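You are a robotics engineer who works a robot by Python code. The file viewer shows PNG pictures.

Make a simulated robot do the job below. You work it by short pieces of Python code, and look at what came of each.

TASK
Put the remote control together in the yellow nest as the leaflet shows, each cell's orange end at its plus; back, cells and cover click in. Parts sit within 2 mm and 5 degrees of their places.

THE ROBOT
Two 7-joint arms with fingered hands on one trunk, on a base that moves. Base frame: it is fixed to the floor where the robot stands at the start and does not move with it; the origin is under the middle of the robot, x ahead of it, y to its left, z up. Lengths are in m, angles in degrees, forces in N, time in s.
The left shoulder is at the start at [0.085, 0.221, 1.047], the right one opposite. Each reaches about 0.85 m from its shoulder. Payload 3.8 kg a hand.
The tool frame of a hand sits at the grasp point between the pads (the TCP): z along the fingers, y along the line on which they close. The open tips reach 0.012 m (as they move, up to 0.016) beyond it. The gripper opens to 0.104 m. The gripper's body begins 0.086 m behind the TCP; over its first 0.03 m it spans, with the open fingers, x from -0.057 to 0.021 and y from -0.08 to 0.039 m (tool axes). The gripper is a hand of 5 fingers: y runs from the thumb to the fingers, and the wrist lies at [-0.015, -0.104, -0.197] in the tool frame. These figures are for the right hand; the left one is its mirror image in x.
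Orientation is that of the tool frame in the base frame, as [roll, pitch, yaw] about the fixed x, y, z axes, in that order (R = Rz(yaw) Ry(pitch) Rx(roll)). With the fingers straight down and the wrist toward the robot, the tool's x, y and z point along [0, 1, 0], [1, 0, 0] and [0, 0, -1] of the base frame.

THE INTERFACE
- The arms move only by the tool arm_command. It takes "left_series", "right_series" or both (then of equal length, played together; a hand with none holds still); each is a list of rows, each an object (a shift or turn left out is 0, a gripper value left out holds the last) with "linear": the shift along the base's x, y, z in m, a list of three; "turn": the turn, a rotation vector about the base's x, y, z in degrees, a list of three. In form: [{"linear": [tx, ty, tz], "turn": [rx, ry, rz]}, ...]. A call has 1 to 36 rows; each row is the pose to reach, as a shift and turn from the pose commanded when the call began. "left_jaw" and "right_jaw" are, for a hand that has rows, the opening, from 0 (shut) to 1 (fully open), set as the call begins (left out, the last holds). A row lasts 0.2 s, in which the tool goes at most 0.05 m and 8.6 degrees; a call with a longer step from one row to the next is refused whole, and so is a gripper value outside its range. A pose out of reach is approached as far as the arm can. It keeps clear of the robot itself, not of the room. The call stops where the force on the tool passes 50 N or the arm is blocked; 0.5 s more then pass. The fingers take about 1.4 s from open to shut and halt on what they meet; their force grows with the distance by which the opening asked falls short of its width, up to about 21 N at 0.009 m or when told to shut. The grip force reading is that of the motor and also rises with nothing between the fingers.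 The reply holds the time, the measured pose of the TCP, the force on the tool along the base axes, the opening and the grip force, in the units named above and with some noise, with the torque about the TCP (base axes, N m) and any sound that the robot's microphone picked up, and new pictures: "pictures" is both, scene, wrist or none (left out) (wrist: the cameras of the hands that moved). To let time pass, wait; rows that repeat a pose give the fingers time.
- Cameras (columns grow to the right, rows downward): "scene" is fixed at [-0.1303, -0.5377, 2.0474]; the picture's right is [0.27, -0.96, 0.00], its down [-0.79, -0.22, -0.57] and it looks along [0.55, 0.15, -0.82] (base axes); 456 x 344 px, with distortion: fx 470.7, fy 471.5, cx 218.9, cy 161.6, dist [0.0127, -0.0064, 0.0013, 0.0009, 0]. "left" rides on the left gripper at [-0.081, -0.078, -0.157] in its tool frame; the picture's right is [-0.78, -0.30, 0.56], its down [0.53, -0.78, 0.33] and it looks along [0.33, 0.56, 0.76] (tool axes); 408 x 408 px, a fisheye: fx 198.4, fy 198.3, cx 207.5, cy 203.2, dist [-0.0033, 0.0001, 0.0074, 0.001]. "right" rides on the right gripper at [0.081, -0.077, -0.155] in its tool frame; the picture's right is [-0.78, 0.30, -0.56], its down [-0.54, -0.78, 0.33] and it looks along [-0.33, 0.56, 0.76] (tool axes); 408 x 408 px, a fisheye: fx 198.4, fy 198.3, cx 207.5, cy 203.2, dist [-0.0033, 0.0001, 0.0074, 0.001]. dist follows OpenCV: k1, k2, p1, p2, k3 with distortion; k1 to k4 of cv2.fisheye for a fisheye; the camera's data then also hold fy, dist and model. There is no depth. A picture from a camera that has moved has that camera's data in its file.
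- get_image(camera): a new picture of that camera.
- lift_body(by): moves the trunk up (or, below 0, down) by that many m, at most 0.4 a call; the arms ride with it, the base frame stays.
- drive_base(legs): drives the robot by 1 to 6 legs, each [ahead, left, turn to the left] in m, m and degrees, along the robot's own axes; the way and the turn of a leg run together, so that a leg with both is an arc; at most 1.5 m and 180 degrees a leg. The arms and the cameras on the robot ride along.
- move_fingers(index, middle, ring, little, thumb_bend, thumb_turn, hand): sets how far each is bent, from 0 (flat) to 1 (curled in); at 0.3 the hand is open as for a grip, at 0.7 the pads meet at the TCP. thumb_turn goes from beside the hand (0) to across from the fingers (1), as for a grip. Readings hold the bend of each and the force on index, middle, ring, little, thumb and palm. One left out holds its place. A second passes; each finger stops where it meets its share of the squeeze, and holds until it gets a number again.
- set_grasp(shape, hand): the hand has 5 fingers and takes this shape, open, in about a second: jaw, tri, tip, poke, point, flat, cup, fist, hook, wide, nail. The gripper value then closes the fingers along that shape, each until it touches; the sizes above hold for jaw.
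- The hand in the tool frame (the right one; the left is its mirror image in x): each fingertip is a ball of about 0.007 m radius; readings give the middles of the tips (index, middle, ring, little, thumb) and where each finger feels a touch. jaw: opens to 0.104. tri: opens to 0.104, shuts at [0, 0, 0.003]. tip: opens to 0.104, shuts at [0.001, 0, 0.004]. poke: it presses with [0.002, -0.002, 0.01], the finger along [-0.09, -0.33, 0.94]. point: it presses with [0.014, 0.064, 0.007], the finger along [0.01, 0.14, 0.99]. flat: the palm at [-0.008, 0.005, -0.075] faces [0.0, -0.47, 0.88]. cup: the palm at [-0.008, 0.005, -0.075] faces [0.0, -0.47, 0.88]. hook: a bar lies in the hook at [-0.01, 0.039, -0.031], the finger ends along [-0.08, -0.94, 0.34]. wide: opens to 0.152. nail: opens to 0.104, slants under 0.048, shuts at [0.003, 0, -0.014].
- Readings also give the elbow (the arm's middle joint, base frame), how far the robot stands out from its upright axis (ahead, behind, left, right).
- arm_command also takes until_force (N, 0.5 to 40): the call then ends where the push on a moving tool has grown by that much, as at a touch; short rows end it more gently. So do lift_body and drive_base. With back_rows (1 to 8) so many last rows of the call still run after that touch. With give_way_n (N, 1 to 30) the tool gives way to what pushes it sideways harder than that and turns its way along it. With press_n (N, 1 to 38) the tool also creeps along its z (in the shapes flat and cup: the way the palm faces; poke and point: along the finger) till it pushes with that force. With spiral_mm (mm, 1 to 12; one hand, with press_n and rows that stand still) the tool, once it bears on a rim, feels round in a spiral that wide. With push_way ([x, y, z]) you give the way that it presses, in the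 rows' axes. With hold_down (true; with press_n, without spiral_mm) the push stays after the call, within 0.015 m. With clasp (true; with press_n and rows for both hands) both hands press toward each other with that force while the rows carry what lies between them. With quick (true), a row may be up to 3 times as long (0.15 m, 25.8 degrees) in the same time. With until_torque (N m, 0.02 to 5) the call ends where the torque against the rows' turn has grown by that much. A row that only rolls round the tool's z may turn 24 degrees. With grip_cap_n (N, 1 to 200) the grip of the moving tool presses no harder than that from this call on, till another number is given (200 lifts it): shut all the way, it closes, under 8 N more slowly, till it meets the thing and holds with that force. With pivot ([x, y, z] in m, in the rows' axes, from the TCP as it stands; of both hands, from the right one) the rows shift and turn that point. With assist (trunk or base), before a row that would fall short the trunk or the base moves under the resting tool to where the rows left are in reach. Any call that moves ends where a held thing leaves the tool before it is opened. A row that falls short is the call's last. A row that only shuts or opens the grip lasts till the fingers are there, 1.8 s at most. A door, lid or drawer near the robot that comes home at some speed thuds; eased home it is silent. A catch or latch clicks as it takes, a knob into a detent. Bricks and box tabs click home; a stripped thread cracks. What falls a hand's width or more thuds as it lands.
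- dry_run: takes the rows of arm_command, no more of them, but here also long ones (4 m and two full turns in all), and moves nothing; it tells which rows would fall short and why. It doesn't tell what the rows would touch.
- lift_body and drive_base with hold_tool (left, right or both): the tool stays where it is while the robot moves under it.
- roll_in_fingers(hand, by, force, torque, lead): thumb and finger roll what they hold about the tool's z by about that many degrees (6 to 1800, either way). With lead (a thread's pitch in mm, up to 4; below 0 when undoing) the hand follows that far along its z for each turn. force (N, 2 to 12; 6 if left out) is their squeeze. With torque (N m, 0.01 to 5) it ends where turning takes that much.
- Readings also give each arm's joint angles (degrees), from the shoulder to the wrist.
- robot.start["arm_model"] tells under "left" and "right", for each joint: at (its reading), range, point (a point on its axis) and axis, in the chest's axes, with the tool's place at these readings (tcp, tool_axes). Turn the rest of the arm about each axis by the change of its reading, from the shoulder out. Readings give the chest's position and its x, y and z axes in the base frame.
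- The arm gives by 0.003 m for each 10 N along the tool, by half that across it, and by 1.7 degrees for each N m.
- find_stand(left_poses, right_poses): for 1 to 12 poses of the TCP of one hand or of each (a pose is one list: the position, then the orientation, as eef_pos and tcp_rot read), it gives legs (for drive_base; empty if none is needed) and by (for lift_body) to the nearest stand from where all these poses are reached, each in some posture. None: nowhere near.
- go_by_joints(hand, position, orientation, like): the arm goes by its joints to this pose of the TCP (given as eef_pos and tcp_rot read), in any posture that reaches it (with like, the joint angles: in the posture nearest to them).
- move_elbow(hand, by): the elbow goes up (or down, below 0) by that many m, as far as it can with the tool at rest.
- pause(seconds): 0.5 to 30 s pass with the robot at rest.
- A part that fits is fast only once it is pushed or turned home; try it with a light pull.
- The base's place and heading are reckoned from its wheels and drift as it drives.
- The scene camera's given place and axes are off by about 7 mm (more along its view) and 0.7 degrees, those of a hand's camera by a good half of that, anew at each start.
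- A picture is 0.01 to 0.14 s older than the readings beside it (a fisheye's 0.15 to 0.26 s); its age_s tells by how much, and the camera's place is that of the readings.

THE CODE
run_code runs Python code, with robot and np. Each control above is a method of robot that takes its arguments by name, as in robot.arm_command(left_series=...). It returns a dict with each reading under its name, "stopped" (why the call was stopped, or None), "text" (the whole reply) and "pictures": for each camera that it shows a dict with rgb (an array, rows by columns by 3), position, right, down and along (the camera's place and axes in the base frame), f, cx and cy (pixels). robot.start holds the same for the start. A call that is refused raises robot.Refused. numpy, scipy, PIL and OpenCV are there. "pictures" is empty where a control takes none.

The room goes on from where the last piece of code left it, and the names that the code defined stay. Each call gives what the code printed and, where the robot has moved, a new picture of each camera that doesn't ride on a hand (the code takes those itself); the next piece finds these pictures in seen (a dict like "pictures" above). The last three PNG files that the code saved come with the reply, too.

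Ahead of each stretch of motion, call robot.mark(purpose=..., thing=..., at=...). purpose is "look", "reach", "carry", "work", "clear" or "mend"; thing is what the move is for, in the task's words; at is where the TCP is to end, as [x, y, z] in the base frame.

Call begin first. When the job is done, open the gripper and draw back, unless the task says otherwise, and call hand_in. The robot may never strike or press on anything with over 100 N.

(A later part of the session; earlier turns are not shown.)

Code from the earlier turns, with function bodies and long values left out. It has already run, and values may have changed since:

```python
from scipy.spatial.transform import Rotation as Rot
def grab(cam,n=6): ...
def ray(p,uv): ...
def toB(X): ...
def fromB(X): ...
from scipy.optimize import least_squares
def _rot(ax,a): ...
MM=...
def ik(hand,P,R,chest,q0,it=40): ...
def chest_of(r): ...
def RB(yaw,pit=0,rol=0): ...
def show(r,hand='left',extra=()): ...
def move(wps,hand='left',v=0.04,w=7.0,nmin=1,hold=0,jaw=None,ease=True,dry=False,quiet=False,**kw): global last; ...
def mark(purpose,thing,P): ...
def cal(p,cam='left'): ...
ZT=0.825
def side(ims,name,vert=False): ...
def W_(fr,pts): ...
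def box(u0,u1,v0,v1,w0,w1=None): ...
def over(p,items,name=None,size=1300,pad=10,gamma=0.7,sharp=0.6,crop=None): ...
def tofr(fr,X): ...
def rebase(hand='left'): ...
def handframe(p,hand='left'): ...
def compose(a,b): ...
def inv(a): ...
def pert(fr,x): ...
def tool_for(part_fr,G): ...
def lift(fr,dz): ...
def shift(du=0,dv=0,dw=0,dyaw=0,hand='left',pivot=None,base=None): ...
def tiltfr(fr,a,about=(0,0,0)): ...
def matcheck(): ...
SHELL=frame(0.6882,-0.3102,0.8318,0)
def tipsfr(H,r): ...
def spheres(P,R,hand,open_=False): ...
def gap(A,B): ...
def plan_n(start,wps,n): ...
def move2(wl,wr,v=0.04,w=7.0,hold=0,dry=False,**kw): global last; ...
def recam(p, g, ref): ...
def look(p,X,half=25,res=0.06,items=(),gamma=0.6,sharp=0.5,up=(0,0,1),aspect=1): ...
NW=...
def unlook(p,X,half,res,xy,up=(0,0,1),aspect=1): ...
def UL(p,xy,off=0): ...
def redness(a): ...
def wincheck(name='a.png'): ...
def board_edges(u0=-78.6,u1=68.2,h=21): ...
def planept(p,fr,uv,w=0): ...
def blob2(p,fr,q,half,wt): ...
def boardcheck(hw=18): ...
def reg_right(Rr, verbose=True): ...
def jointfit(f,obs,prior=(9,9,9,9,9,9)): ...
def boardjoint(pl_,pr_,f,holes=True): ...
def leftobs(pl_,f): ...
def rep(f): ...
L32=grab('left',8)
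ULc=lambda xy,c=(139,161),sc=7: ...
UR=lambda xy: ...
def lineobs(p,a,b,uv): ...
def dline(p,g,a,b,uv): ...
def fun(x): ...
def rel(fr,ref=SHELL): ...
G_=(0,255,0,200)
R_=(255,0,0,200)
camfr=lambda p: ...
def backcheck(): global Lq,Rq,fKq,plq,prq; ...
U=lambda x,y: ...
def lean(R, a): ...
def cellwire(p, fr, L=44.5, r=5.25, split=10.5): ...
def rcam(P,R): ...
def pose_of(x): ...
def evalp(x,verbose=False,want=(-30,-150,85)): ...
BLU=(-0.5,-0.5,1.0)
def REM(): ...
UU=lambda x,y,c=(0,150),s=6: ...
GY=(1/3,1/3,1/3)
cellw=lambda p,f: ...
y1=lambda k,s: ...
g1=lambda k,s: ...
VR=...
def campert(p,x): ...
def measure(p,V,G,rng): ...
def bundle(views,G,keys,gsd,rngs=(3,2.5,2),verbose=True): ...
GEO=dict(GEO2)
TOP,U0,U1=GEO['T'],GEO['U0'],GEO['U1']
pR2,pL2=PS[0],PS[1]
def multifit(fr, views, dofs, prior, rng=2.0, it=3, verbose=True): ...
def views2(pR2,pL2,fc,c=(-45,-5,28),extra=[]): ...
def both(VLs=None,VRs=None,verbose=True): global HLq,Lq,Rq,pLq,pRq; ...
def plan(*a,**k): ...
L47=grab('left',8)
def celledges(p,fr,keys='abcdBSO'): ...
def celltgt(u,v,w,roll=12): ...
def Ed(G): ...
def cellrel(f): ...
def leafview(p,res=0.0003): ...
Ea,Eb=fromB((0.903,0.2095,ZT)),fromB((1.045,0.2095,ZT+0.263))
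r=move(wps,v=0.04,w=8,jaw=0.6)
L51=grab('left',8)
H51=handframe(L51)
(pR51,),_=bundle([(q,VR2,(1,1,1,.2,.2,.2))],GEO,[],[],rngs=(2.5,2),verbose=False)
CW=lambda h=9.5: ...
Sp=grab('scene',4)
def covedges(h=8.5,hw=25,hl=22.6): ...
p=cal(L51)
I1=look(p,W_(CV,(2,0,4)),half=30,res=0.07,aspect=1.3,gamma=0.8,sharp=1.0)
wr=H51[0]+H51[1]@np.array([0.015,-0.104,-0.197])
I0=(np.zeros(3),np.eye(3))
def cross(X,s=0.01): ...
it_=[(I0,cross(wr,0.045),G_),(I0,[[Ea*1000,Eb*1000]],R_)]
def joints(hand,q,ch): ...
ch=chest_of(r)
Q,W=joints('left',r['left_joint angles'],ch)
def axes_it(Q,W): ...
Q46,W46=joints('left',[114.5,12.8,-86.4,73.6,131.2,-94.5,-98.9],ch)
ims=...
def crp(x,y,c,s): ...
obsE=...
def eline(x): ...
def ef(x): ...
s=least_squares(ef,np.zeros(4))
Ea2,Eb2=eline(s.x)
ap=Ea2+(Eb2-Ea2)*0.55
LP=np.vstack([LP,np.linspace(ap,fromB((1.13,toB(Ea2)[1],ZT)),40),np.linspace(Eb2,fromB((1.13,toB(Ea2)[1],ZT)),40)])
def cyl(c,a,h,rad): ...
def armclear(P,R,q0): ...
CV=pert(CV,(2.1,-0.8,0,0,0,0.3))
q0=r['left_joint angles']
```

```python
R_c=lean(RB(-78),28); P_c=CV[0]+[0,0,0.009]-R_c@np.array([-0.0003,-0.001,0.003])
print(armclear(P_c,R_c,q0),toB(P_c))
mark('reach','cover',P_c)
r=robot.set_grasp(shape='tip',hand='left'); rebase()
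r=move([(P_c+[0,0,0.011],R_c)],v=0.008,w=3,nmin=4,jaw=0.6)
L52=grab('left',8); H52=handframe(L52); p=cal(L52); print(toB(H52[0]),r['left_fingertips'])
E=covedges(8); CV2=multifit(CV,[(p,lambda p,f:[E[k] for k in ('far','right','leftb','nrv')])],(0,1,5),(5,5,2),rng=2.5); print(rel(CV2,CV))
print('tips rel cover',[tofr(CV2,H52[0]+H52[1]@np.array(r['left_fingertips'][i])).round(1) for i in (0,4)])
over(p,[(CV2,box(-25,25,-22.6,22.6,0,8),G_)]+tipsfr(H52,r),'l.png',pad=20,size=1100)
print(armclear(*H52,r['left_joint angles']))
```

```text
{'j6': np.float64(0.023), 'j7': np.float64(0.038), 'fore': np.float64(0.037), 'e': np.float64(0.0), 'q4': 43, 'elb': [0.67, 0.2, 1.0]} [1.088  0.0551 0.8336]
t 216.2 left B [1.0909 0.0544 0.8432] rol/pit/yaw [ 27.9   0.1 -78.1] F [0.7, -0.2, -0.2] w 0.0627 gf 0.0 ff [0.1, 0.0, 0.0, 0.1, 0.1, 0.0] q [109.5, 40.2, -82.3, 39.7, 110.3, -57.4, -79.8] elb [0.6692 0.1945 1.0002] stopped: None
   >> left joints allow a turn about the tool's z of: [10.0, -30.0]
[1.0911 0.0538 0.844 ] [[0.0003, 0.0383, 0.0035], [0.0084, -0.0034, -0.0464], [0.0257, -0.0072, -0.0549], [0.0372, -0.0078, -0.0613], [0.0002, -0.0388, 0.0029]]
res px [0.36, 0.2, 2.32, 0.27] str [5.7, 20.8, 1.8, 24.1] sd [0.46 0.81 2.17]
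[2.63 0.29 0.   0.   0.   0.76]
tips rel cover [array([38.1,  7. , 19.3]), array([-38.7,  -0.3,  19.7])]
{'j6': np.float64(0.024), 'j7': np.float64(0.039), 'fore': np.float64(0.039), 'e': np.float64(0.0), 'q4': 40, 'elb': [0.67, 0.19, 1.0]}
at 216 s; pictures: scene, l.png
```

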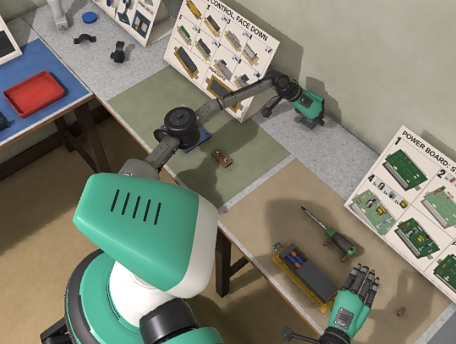

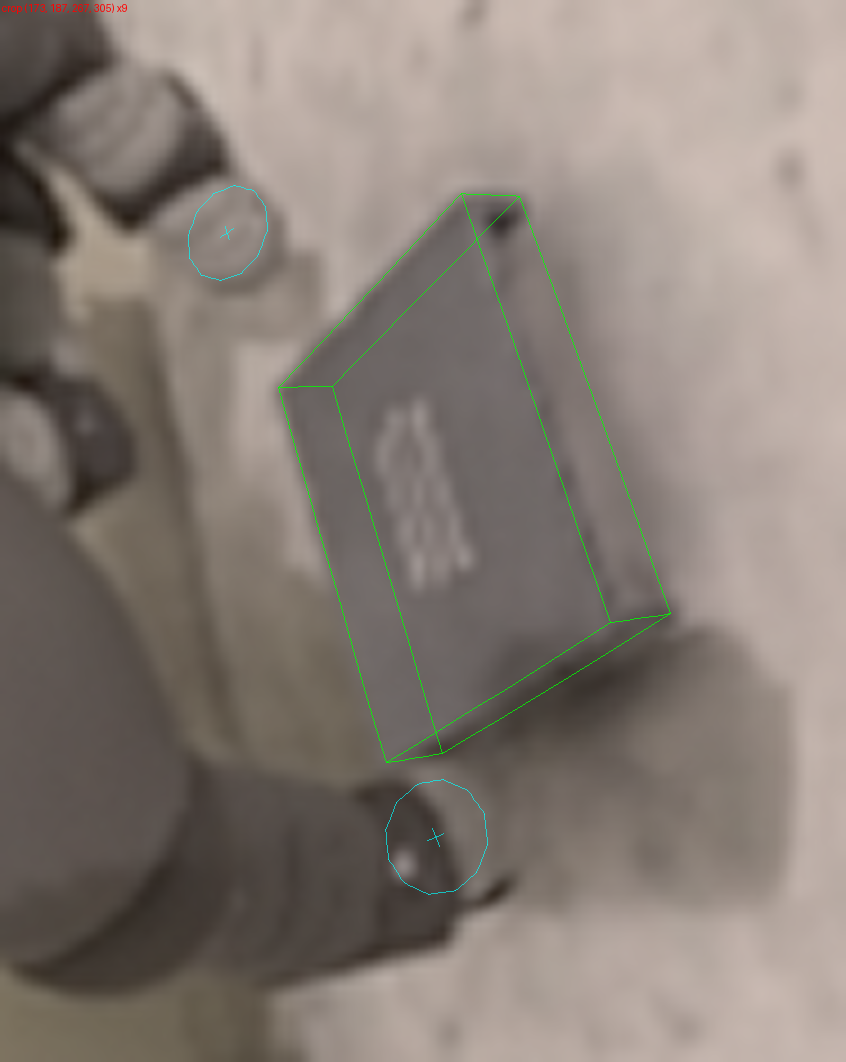

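```python
r=move([shift(dv=-2.8,dw=-5),shift(dv=-2.8,dw=-15)],v=0.003,nmin=3,ease=False,until_force=2.0)
L53=grab('left',8); H53=handframe(L53); p=cal(L53); print(toB(H53[0]),r['left_fingertips'])
CV3=multifit(CV2,[(p,lambda p,f:[E[k] for k in ('far','right','nrv')])],(0,1,5),(5,5,1),rng=2.5); print(rel(CV3,CV2))
print('tips rel cover',[tofr(CV3,H53[0]+H53[1]@np.array(r['left_fingertips'][i])).round(1) for i in (0,4)])
over(p,[(CV3,box(-25,25,-22.6,22.6,0,8),G_)]+tipsfr(H53,r),'l.png',pad=20,size=1100)
```

```text
t 218.0 left B [1.088  0.0557 0.8311] rol/pit/yaw [ 28.   -0.  -78.2] F [0.6, -0.1, 1.6] w 0.0632 gf 0.0 ff [0.4, 0.1, 0.1, 0.1, 0.8, 0.0] q [108.0, 41.4, -82.0, 42.1, 109.8, -56.0, -79.2] elb [0.6642 0.2015 0.9925] stopped: stopped in row 6 (left hand): the force on the tool changed by as much as was asked; the commanded pose now lies on the row's line, as far along as the tool got
   >> left_touch: [[-0.0034, 0.0418, 0.0116], -, -, -, [-0.0038, -0.0446, 0.0126]]
   >> left joints allow a turn about the tool's z of: [10.0, -30.0]
   >> stopped in row 6 (left hand): the force on the tool changed by as much as was asked; the commanded pose now lies on the row's line, as far along as the tool got
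[1.0882 0.0551 0.833 ] [[0.0003, 0.0383, 0.0035], [0.0084, -0.0034, -0.0464], [0.0257, -0.0072, -0.0549], [0.0372, -0.0078, -0.0613], [0.0008, -0.0398, 0.0031]]
res px [0.22, -0.18, 0.14] str [6.8, 10.1, 21.5] sd [0.42 0.66 1.01]
[-0.14  1.96  0.    0.    0.    0.13]
tips rel cover [array([36.6,  2.2,  8.2]), array([-41.2,  -4.4,   8.9])]
at 218 s; pictures: scene, l.png
```

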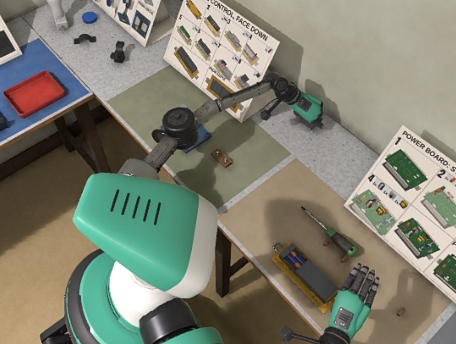

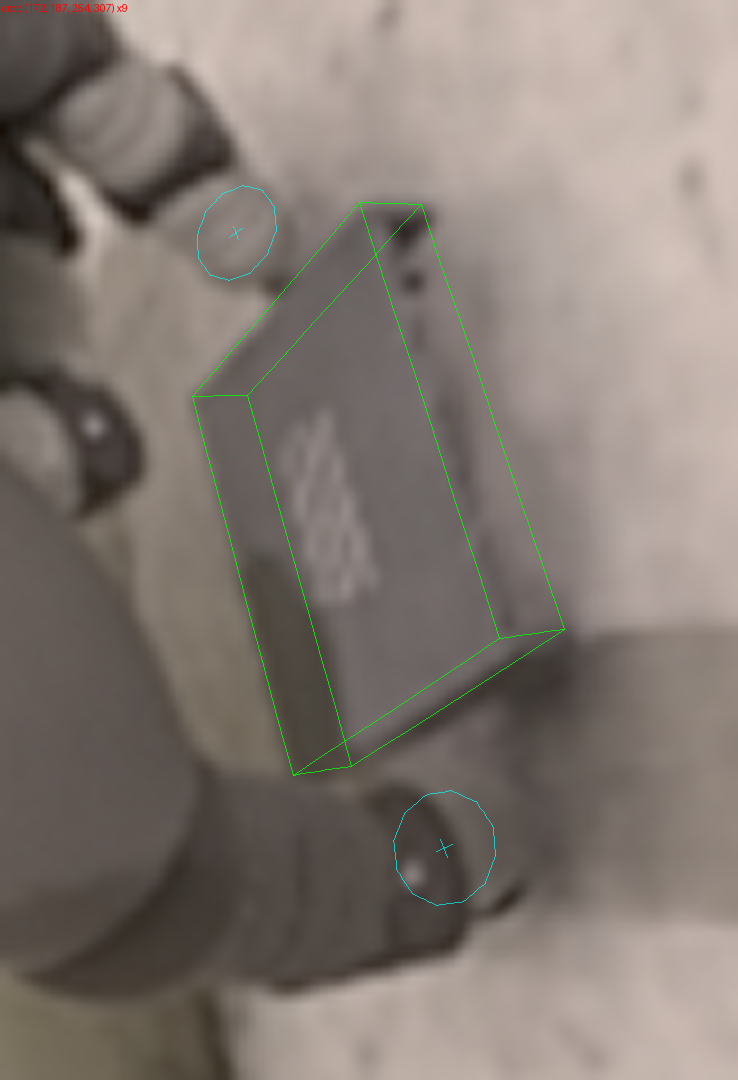

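```python
r=robot.arm_command(left_series=[{}],left_jaw=0.0,grip_cap_n=7); 
r=robot.arm_command(left_series=[{}]*3); show(r); rebase()
L54=grab('left',8); H54=handframe(L54); p=cal(L54); print(toB(H54[0]),r['left_fingertips'])
CV4=multifit(pert(CV3,(-2,0,0,0,0,2)),[(p,lambda p,f:[E[k] for k in ('far','nrv')]+[((25,-20,8),(25,-10,8),(1,0,0),1,GY),((25,11,8),(25,20,8),(1,0,0),1,GY),((-20,22.6,8),(-5,22.6,8),(0,1,0),1,GY)])],(0,1,5),(5,5,4),rng=2.5); print(rel(CV4,CV3))
print('tips rel cover',[tofr(CV4,H54[0]+H54[1]@np.array(r['left_fingertips'][i])).round(1) for i in (0,4)])
over(p,[(CV4,box(-25,25,-22.6,22.6,0,8),G_)]+tipsfr(H54,r),'l.png',pad=20,size=1100)
```

```text
t 219.8 left B [1.088  0.0551 0.8312] rol/pit/yaw [ 28.   -0.  -78.1] F [-1.3, 0.4, 1.1] w 0.0445 gf 7.1 ff [6.9, 0.1, 0.0, 0.0, 7.9, 0.1] q [108.1, 41.4, -82.0, 42.0, 109.8, -56.0, -79.2] elb [0.6642 0.2015 0.9925] stopped: None
   >> left_touch: [[0.0014, 0.0226, 0.0044], -, -, -, [0.0, -0.0286, 0.0035]]
   >> left joints allow a turn about the tool's z of: [10.0, -30.0]
[1.0878 0.055  0.8322] [[0.0, 0.0281, 0.0044], [0.0089, -0.0044, -0.0524], [0.0251, -0.0067, -0.0612], [0.0351, -0.0074, -0.0658], [0.0002, -0.0334, 0.0028]]
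res px [0.15, 0.18, -0.13, -0.06, 0.05] str [7.7, 18.8, 20.4, 13.2, 8.0] sd [0.28 0.44 1.12]
[-1.1  -1.75  0.    0.    0.    0.91]
tips rel cover [array([27.6,  2.4,  6.5]), array([-33.7,  -2.6,   8. ])]
at 220 s; pictures: scene, l.png
```

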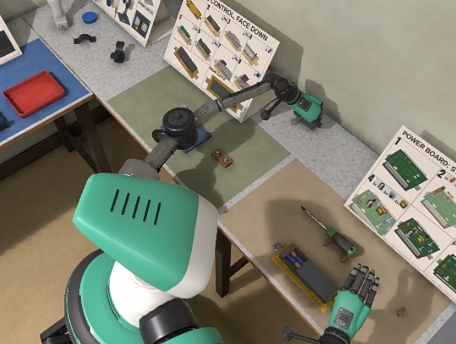

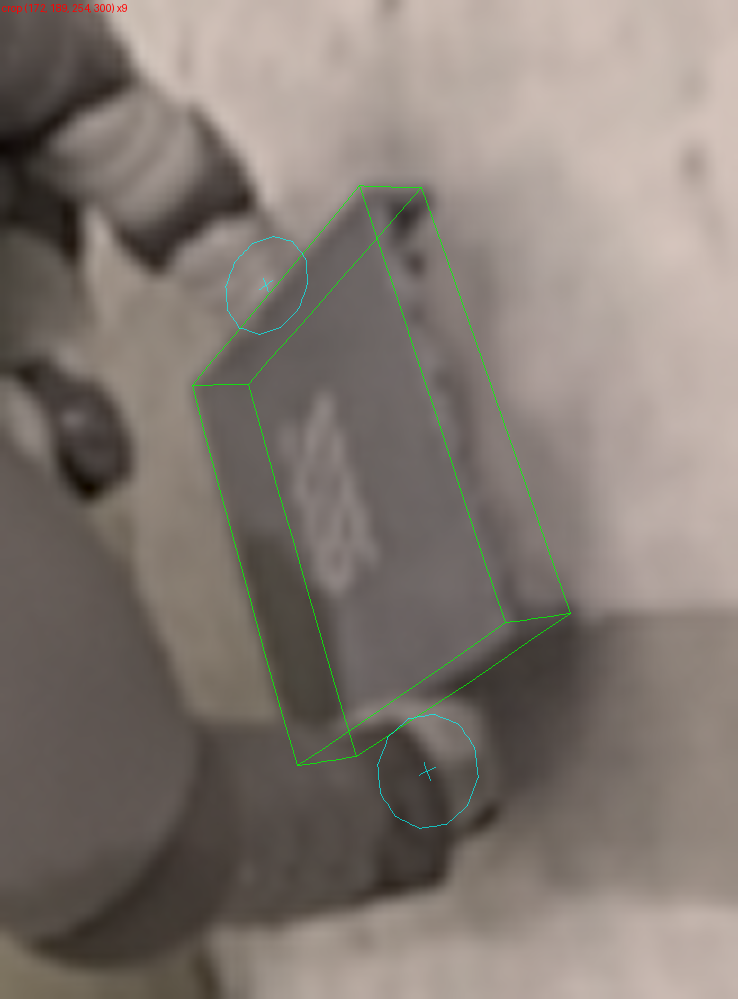

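```python
GV=compose(inv(H54),CV4)
covt=lambda u,v,w:pert(SHELL,(u,v,w,0,0,-90))
tg=tool_for(covt(-45.45,0,35),GV); print(toB(tg[0]))
up=shift(dv=-3,dw=24)
wps=[(fromB((1.03,0.02,0.885)),lean(RB(-85),28)),(fromB((0.93,-0.07,0.90)),lean(RB(-115),28)),(fromB((0.78,-0.2,0.905)),lean(RB(-155),28)),lift(tg,0.02),tg]
move([up]+wps,dry=True,v=0.04,w=7)
mark('carry','cover',tg[0])
r=move([shift(dw=8),up],v=0.008,ease=False)
L55=grab('left',8); H55=handframe(L55); p=cal(L55)
f=compose(H55,GV); over(p,[(f,box(-25,25,-22.6,22.6,0,8),G_)]+tipsfr(H55,r),'l.png',pad=20,size=1100)
```

```text
[ 0.6884 -0.2631  0.8772]
18 every row is in reach
left fingertips at the last pose, as now bent (base frame): [[0.388, -0.598, 0.873], [0.425, -0.599, 0.928], [0.422, -0.609, 0.942], [0.42, -0.615, 0.951], [0.441, -0.629, 0.874]]
t 221.1 left B [1.0847 0.0543 0.8555] rol/pit/yaw [ 28.   -0.  -78.2] F [-0.7, 1.3, 0.6] w 0.0442 gf 6.9 ff [6.7, 0.0, 0.0, 0.0, 6.7, 0.0] q [110.2, 41.9, -81.5, 43.1, 108.6, -58.1, -77.4] elb [0.6654 0.2061 1.002 ] stopped: None
   >> left_touch: [[0.0017, 0.0229, 0.0036], -, -, -, [0.0, -0.0266, 0.0032]]
   >> left joints allow a turn about the tool's z of: [10.0, -30.0]
at 221 s; pictures: scene, l.png
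```

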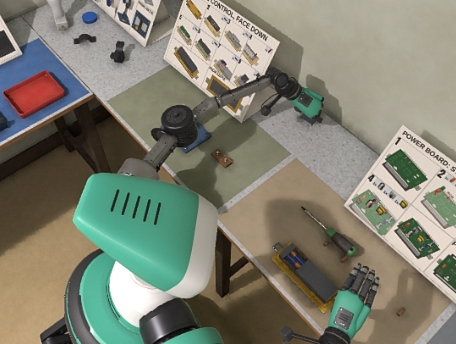

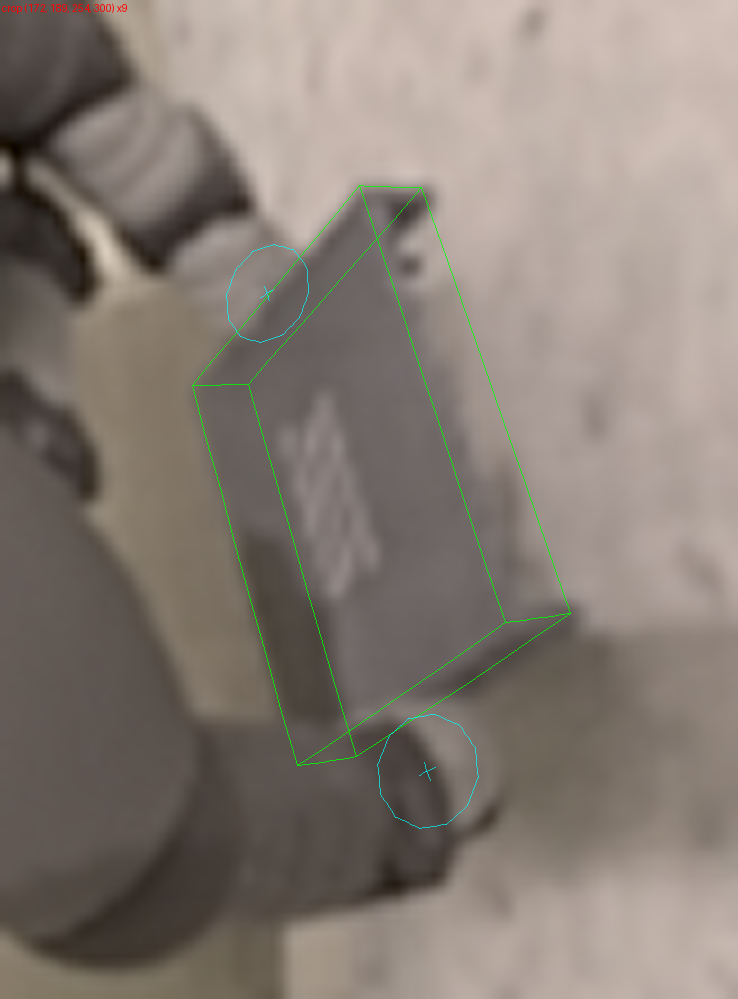

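```python
r=move(wps,v=0.04,w=7,hold=1)
L56=grab('left',8); H56=handframe(L56); R56=grab('right',10)
pL=cal(L56); q=dict(pR2); q['rgb']=R56['rgb']
fv=compose(H56,GV); print(rel(fv))
CVW=box(-25,25,-22.6,22.6,0,8); CY2=(0,255,255,220)
over(pL,[(SHELL,REM(),G_),(SHELL,NW[5:],R_),(fv,CVW,CY2)],'l.png',pad=8)
over(q,[(SHELL,REM(),G_),(fv,CVW,CY2)],'r.png',pad=12)
```

```text
t 224.8 left B [ 0.6891 -0.2632  0.8783] rol/pit/yaw [  27.9    0.  -175.4] F [0.4, -0.5, 0.1] w 0.0442 gf 7.0 ff [6.8, 0.0, 0.0, 0.0, 6.9, 0.0] q [106.3, 26.5, -75.8, 88.3, 127.9, -83.5, -106.1] elb [0.6808 0.1287 0.9873] stopped: None
   >> left_touch: [[0.001, 0.0229, 0.0042], -, -, -, [-0.0004, -0.0264, 0.0026]]
   >> left joints allow a turn about the tool's z of: [90.0, -80.0]
[-44.72   0.85  36.5    0.12   0.08 -89.62]
at 225 s; pictures: scene, l.png, r.png
```

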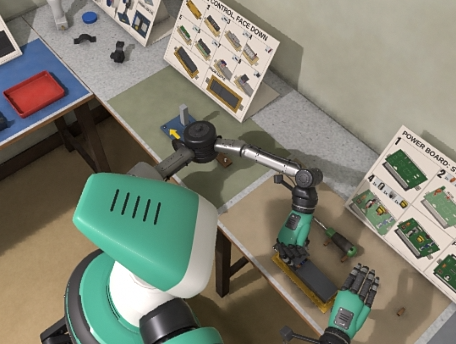

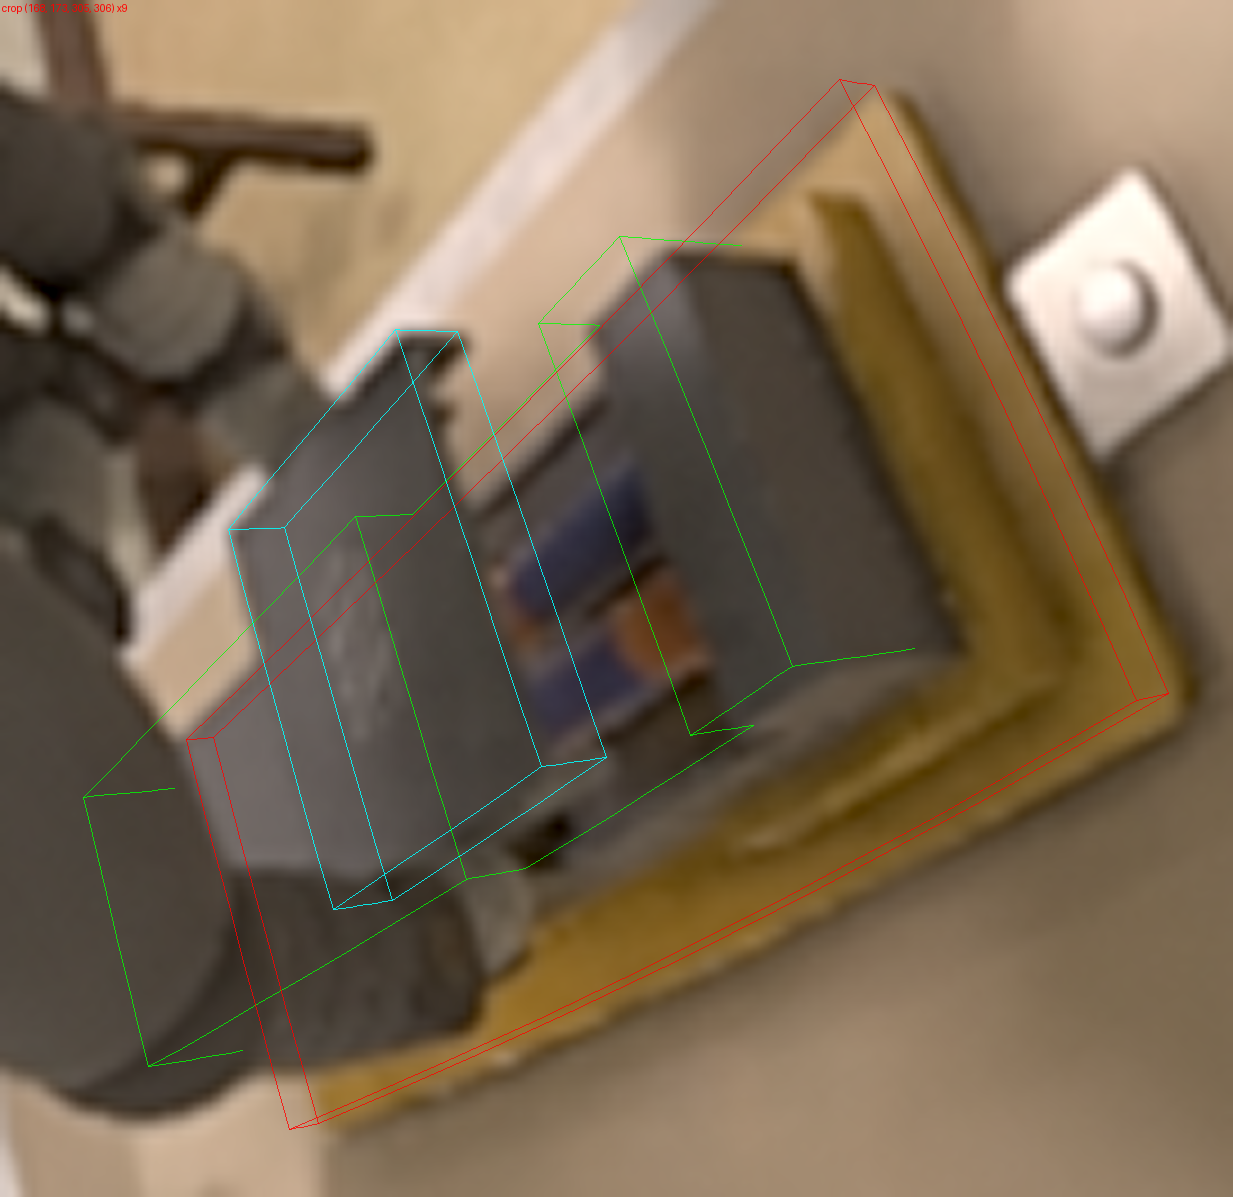

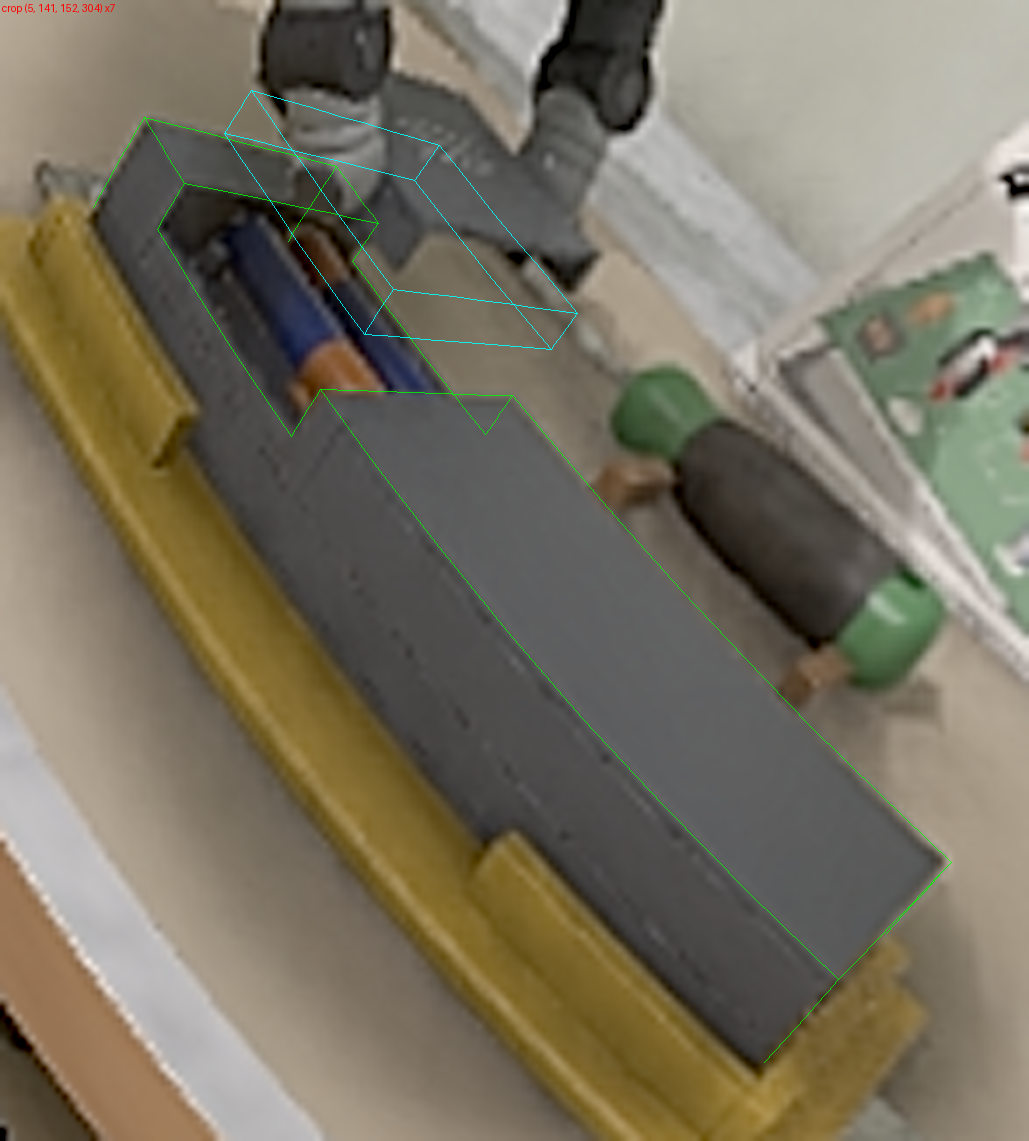

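```python
G=GEO; c_=(168,173)
ob=[((-85,-25,G['T']),(668,252)),((U0,-25,G['T']),(590,340)),((-85,-25,G['WH']),(795,258)),((-85,25,G['WH']),(968,655)),((-G['PU'],-G['PV'],-10),(905,92)),((-G['PU'],G['PV'],-10),(1195,700)),((G['PU'],G['PV'],-10),(335,1135))]
g=jointfit(SHELL,[(pL,q_,crp(*uv,c_,9)) for q_,uv in ob],prior=(9,9,9,.7,.7,.7)); print(rel(g)); pL1=recam(pL,g,SHELL)
VL28=[y1('pLb',-1),y1('pLbn',-1),y1('pfR',-1),y1('pfM',-1),y1('pfL',-1),y1('wallL',1),y1('wallfL',1),g1('nearL',1),g1('leftVn',1),y1('pnT',-1),('u0s',1,BLU),g1('leftTn',-1)]
_Ed1=Ed if '_Ed1' not in globals() else _Ed1
def Ed(G):
    E=_Ed1(G); E.update(u0s=((G['U0'],-10,G['T']),(G['U0'],-4,G['T']),(1,0,0))); return E
VR3=[v for v in VR if v[0] not in('u1n',)]
(pRq,pLq),_=bundle([(q,VR3,(1,1,1,.2,.2,.2)),(pL1,VL28,(3,3,3,.4,.4,.4))],GEO,[],[],rngs=(2.5,2))
HLq=compose(camfr(pLq),compose(inv(camfr(pL)),H56)); print('hand reg vs read',rel(HLq)[:3]-rel(H56)[:3]); fv=compose(HLq,GV); print(rel(fv))
XV=W_(SHELL,(-45,0,40))
look(pRq,XV,half=30,res=0.06,aspect=1.4,gamma=0.55,items=[(SHELL,REM(),(0,255,0,100)),(fv,CVW,(0,255,255,130))]).save('r.png')
look(pLq,XV,half=32,res=0.06,aspect=1.3,gamma=0.55,items=[(SHELL,REM(),(0,255,0,100)),(fv,CVW,(0,255,255,130))]).save('l.png')
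```

```text
res px [[-0.7, 0.0], [-1.3, -0.3], [0.1, 0.6], [0.1, -0.1], [0.1, 1.6], [0.2, -0.1], [0.0, -0.1]] sd [0.57 0.28 0.57 0.31 0.18 0.14]
[ 0.62  1.99 -4.45  0.24 -0.72  0.37]
0 [-0.1  0.1  0.1 -0.1  0.   0.1] {'wallnR': np.float64(-0.2), 'wallnL': np.float64(-0.2), 'pnR': np.float64(0.0), 'pnM': np.float64(0.0), 'pnL': np.float64(-0.1), 'pR': np.float64(0.6), 'rightT': np.float64(-0.5), 'farR': np.float64(-0.1), 'farM': np.float64(-0.1), 'leftTn': np.float64(0.1), 'leftVn': np.float64(-0.0), 'u1f': np.float64(-0.1), 'u0V': np.float64(-0.1), 'nearR': np.float64(0.2)}
1 [-1.4 -1.  -0.6  0.4 -0.1  0.3] {'pLb': np.float64(-0.7), 'pLbn': np.float64(-0.5), 'pfR': np.float64(-0.2), 'pfM': np.float64(0.3), 'pfL': np.float64(0.1), 'wallL': np.float64(-0.1), 'wallfL': np.float64(0.4), 'nearL': np.float64(0.0), 'leftVn': np.float64(0.4), 'pnT': np.float64(0.2), 'u0s': np.float64(-0.8), 'leftTn': np.float64(0.3)}
hand reg vs read [ 1.38 -1.53  3.72]
[-43.53  -0.75  40.19  -1.     0.62 -89.7 ]
at 225 s; pictures: r.png, l.png
```

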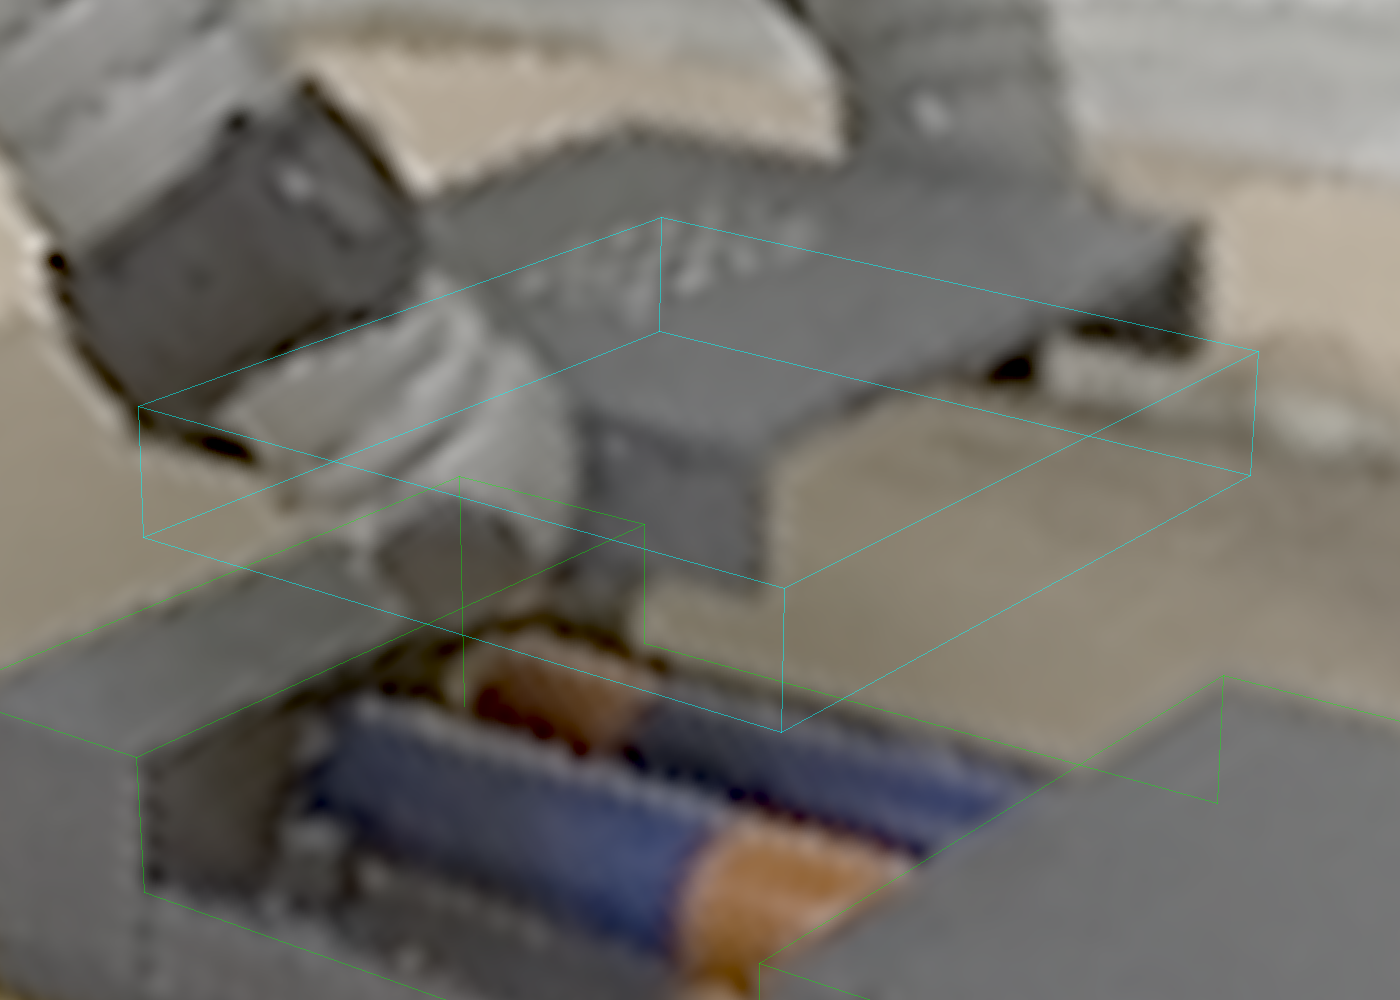

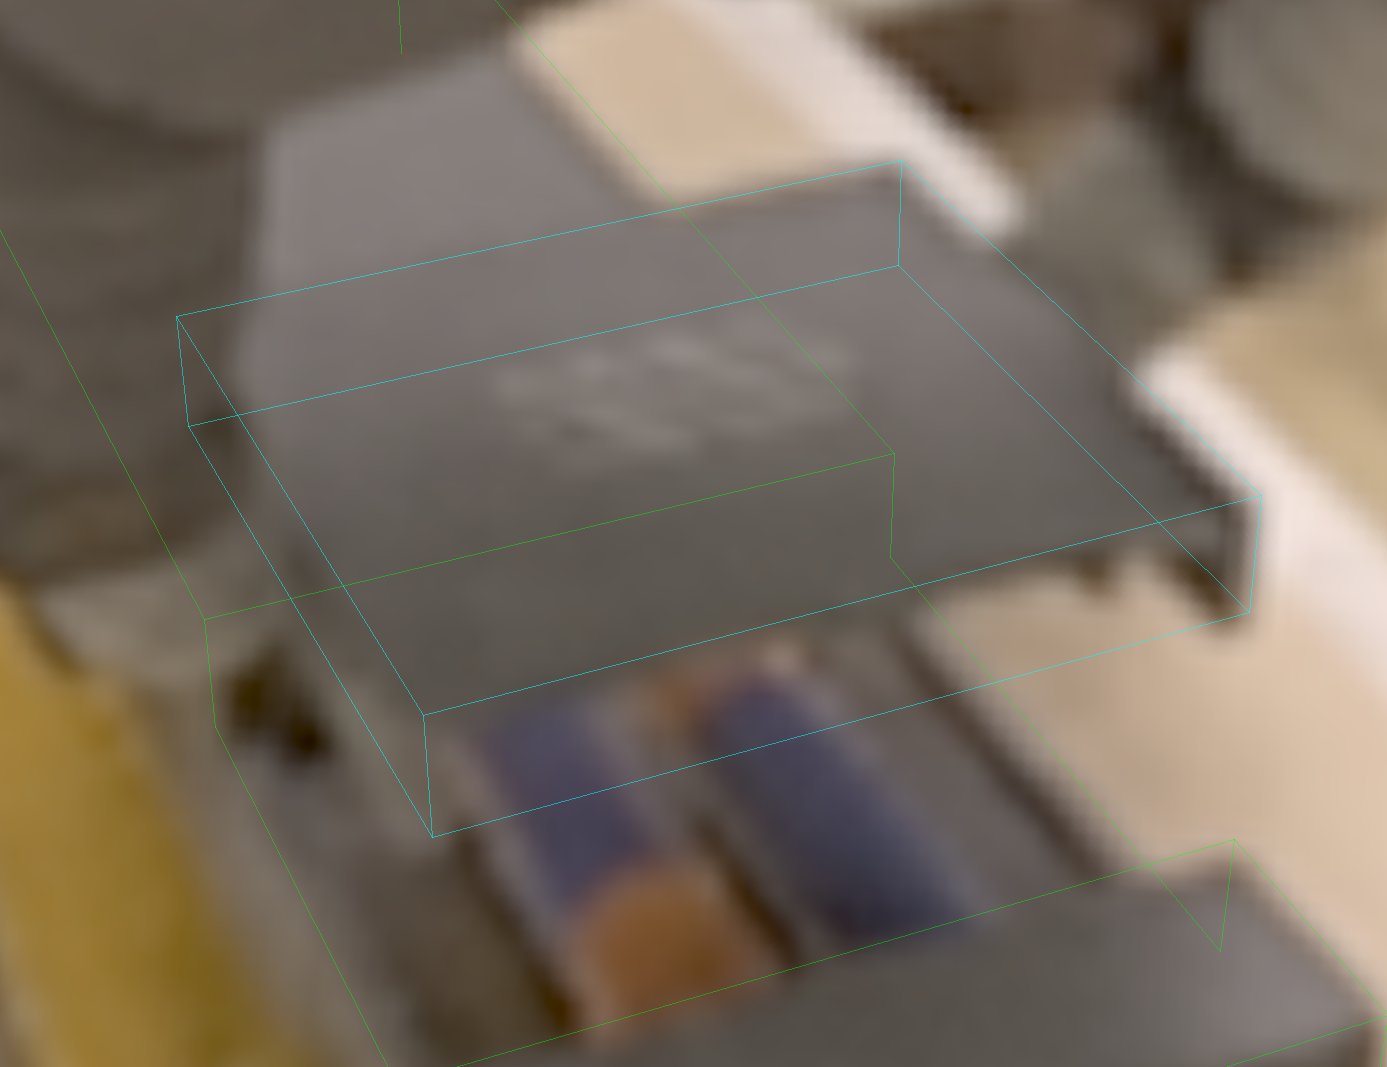

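```python
_Ed2=Ed if '_Ed2' not in globals() else _Ed2
def Ed(G):
    E=_Ed2(G); E.update(nearX=((25,-G['HW'],G['T']),(55,-G['HW'],G['T']),(0,-1,0)),u0nn=((G['U0'],-23.5,G['T']),(G['U0'],-20,G['T']),(1,0,0))); return E
VL28=[y1('pLb',-1),y1('pLbn',-1),y1('pfR',-1),y1('pfM',-1),y1('pfL',-1),y1('wallL',1),y1('wallfL',1),g1('nearL',1),g1('leftVn',1),y1('pnT',-1),('u0s',1,BLU),g1('nearX',1),g1('u0nn',1)]
(pRq,pLn),_=bundle([(q,VR3,(1,1,1,.2,.2,.2)),(pLq,VL28,(3,3,3,.5,.5,.5))],GEO,[],[],rngs=(2.5,2))
UR_=lambda x,y:unlook(pRq,XV,30,0.06,(x,y),aspect=1.4); UL_=lambda x,y:unlook(pLq,XV,32,0.06,(x,y),aspect=1.3)
hl,hh=22.6,8.0
obsV=[(pRq,(25,hl,hh),UR_(772,448)),(pRq,(25,hl,0),UR_(765,596)),(pRq,(-25,hl,hh),UR_(1205,225)),(pRq,(-25,hl,0),UR_(1200,352)),(pRq,(-25,-hl,hh),UR_(632,122)),
      (pLn,(25,hl,hh),UL_(897,168)),(pLn,(25,-hl,hh),UL_(1255,503)),(pLn,(25,-hl,0),UL_(1243,630))]
fv2=jointfit(fv,obsV,prior=(9,9,9,2,2,2))
def covrel(f):
    T_=compose(inv(covt(0,0,0)),f); return 'bottom centre %s; tilt about u %.1f, about v %.1f, yaw %.1f'%(tofr(SHELL,f[0]).round(1),*(lambda e:(e[1],-e[0],e[2]))(np.degrees(Rot.from_matrix(T_[1]).as_rotvec())))
print(covrel(fv2))
def cov_R(p,f): return [((-22,hl,hh-1.6),(-12,hl,hh-1.6),(0,1,0),1,GY)][:0]+[((25,hl,1),(25,hl,hh-2),(0,1,0),1,GY),((-25,hl,1),(-25,hl,hh-1),(0,1,0),1,GY),((25,13,0),(25,21,0),(0,0,-1),1,GY),((-25,-20,hh),(-25,-9,hh),(-1,0,0),1,GY),((-22,-hl,hh),(-8,-hl,hh),(0,-1,0),1,GY)]
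def cov_L(p,f): return [((12,hl,hh),(23,hl,hh),(0,1,0),1,GY),((25,14,hh),(25,21,hh),(1,0,0),1,GY),((25,-21,hh),(25,-11,hh),(1,0,0),1,GY),((25,-hl,1.5),(25,-hl,hh-1),(1,0,0),1,GY)]
p55=dict(pLn); p55['rgb']=L55['rgb']
def cov_55(p,f): return [((-18,hl,hh),(-5,hl,hh),(0,1,0),1,GY),((-25,-20,0),(-25,-10,0),(-1,0,0),1,GY),((8,hl,hh),(22,hl,hh),(0,1,0),1,GY)]
fv3=multifit(fv2,[(pRq,cov_R),(pLn,cov_L),(p55,cov_55)],range(6),(2,2,2,2,2,2),rng=1.8); print(covrel(fv3))
def covviews(pRq,pLn,fv,c=(-45,0,40)):
    XV=W_(SHELL,c); it=[(SHELL,REM(),(0,255,0,100)),(fv,box(-25,25,-hl,hl,0,hh),(0,255,255,130))]
    look(pRq,XV,half=30,res=0.06,aspect=1.4,gamma=0.55,items=it).save('r.png'); look(pLn,XV,half=32,res=0.06,aspect=1.3,gamma=0.55,items=it).save('l.png')
covviews(pRq,pLn,fv3)
over(p55,[(fv3,box(-25,25,-hl,hl,0,hh),G_)],'a.png',pad=10,size=900)
HLn=compose(camfr(pLn),compose(inv(camfr(pL)),H56)); print('in hand now',rel(fv3,HLn),'was',rel(compose(H56,GV),H56))
```

```text
0 [-0.1  0.1  0.1 -0.1  0.   0.1] {'wallnR': np.float64(-0.2), 'wallnL': np.float64(-0.2), 'pnR': np.float64(0.0), 'pnM': np.float64(0.0), 'pnL': np.float64(-0.1), 'pR': np.float64(0.6), 'rightT': np.float64(-0.5), 'farR': np.float64(-0.1), 'farM': np.float64(-0.1), 'leftTn': np.float64(0.1), 'leftVn': np.float64(-0.0), 'u1f': np.float64(-0.1), 'u0V': np.float64(-0.1), 'nearR': np.float64(0.2)}
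1 [ 1.   0.2  0.1 -0.1  0.2 -0.1] {'pLb': np.float64(-0.7), 'pLbn': np.float64(-0.5), 'pfR': np.float64(-0.3), 'pfM': np.float64(0.2), 'pfL': np.float64(0.2), 'wallL': np.float64(-0.1), 'wallfL': np.float64(0.4), 'nearL': np.float64(0.2), 'leftVn': np.float64(0.6), 'pnT': np.float64(0.3), 'u0s': np.float64(-0.7), 'nearX': np.float64(-0.3), 'u0nn': np.float64(-0.7)}
res px [[-0.8, -0.0], [-0.3, -0.1], [0.0, 0.2], [0.1, 0.0], [-0.6, -0.5], [-0.6, 1.9], [0.2, 0.0], [-0.2, 0.2]] sd [0.33 0.34 0.2  0.74 0.43 0.52]
bottom centre [-49.5   4.   44.9]; tilt about u 0.7, about v 0.3, yaw 1.9
res px [0.32, 0.23, -0.19, 0.33, -0.09, -0.1, 1.11, -0.16, 0.31, -0.22, -0.05, -0.19] str [21.9, 41.6, 9.4, 11.9, 18.1, 16.0, 34.8, 53.9, 60.3, 5.9, 5.1, 3.7] sd [0.26 0.34 0.21 0.74 0.65 0.73]
bottom centre [-49.4   3.5  44.7]; tilt about u 0.7, about v 1.4, yaw 2.5
in hand now [ -6.16  -4.07   4.3  109.46 113.53  28.88] was [ -3.39   0.37   9.96 107.16 115.2   26.63]
at 225 s; pictures: r.png, l.png, a.png
```

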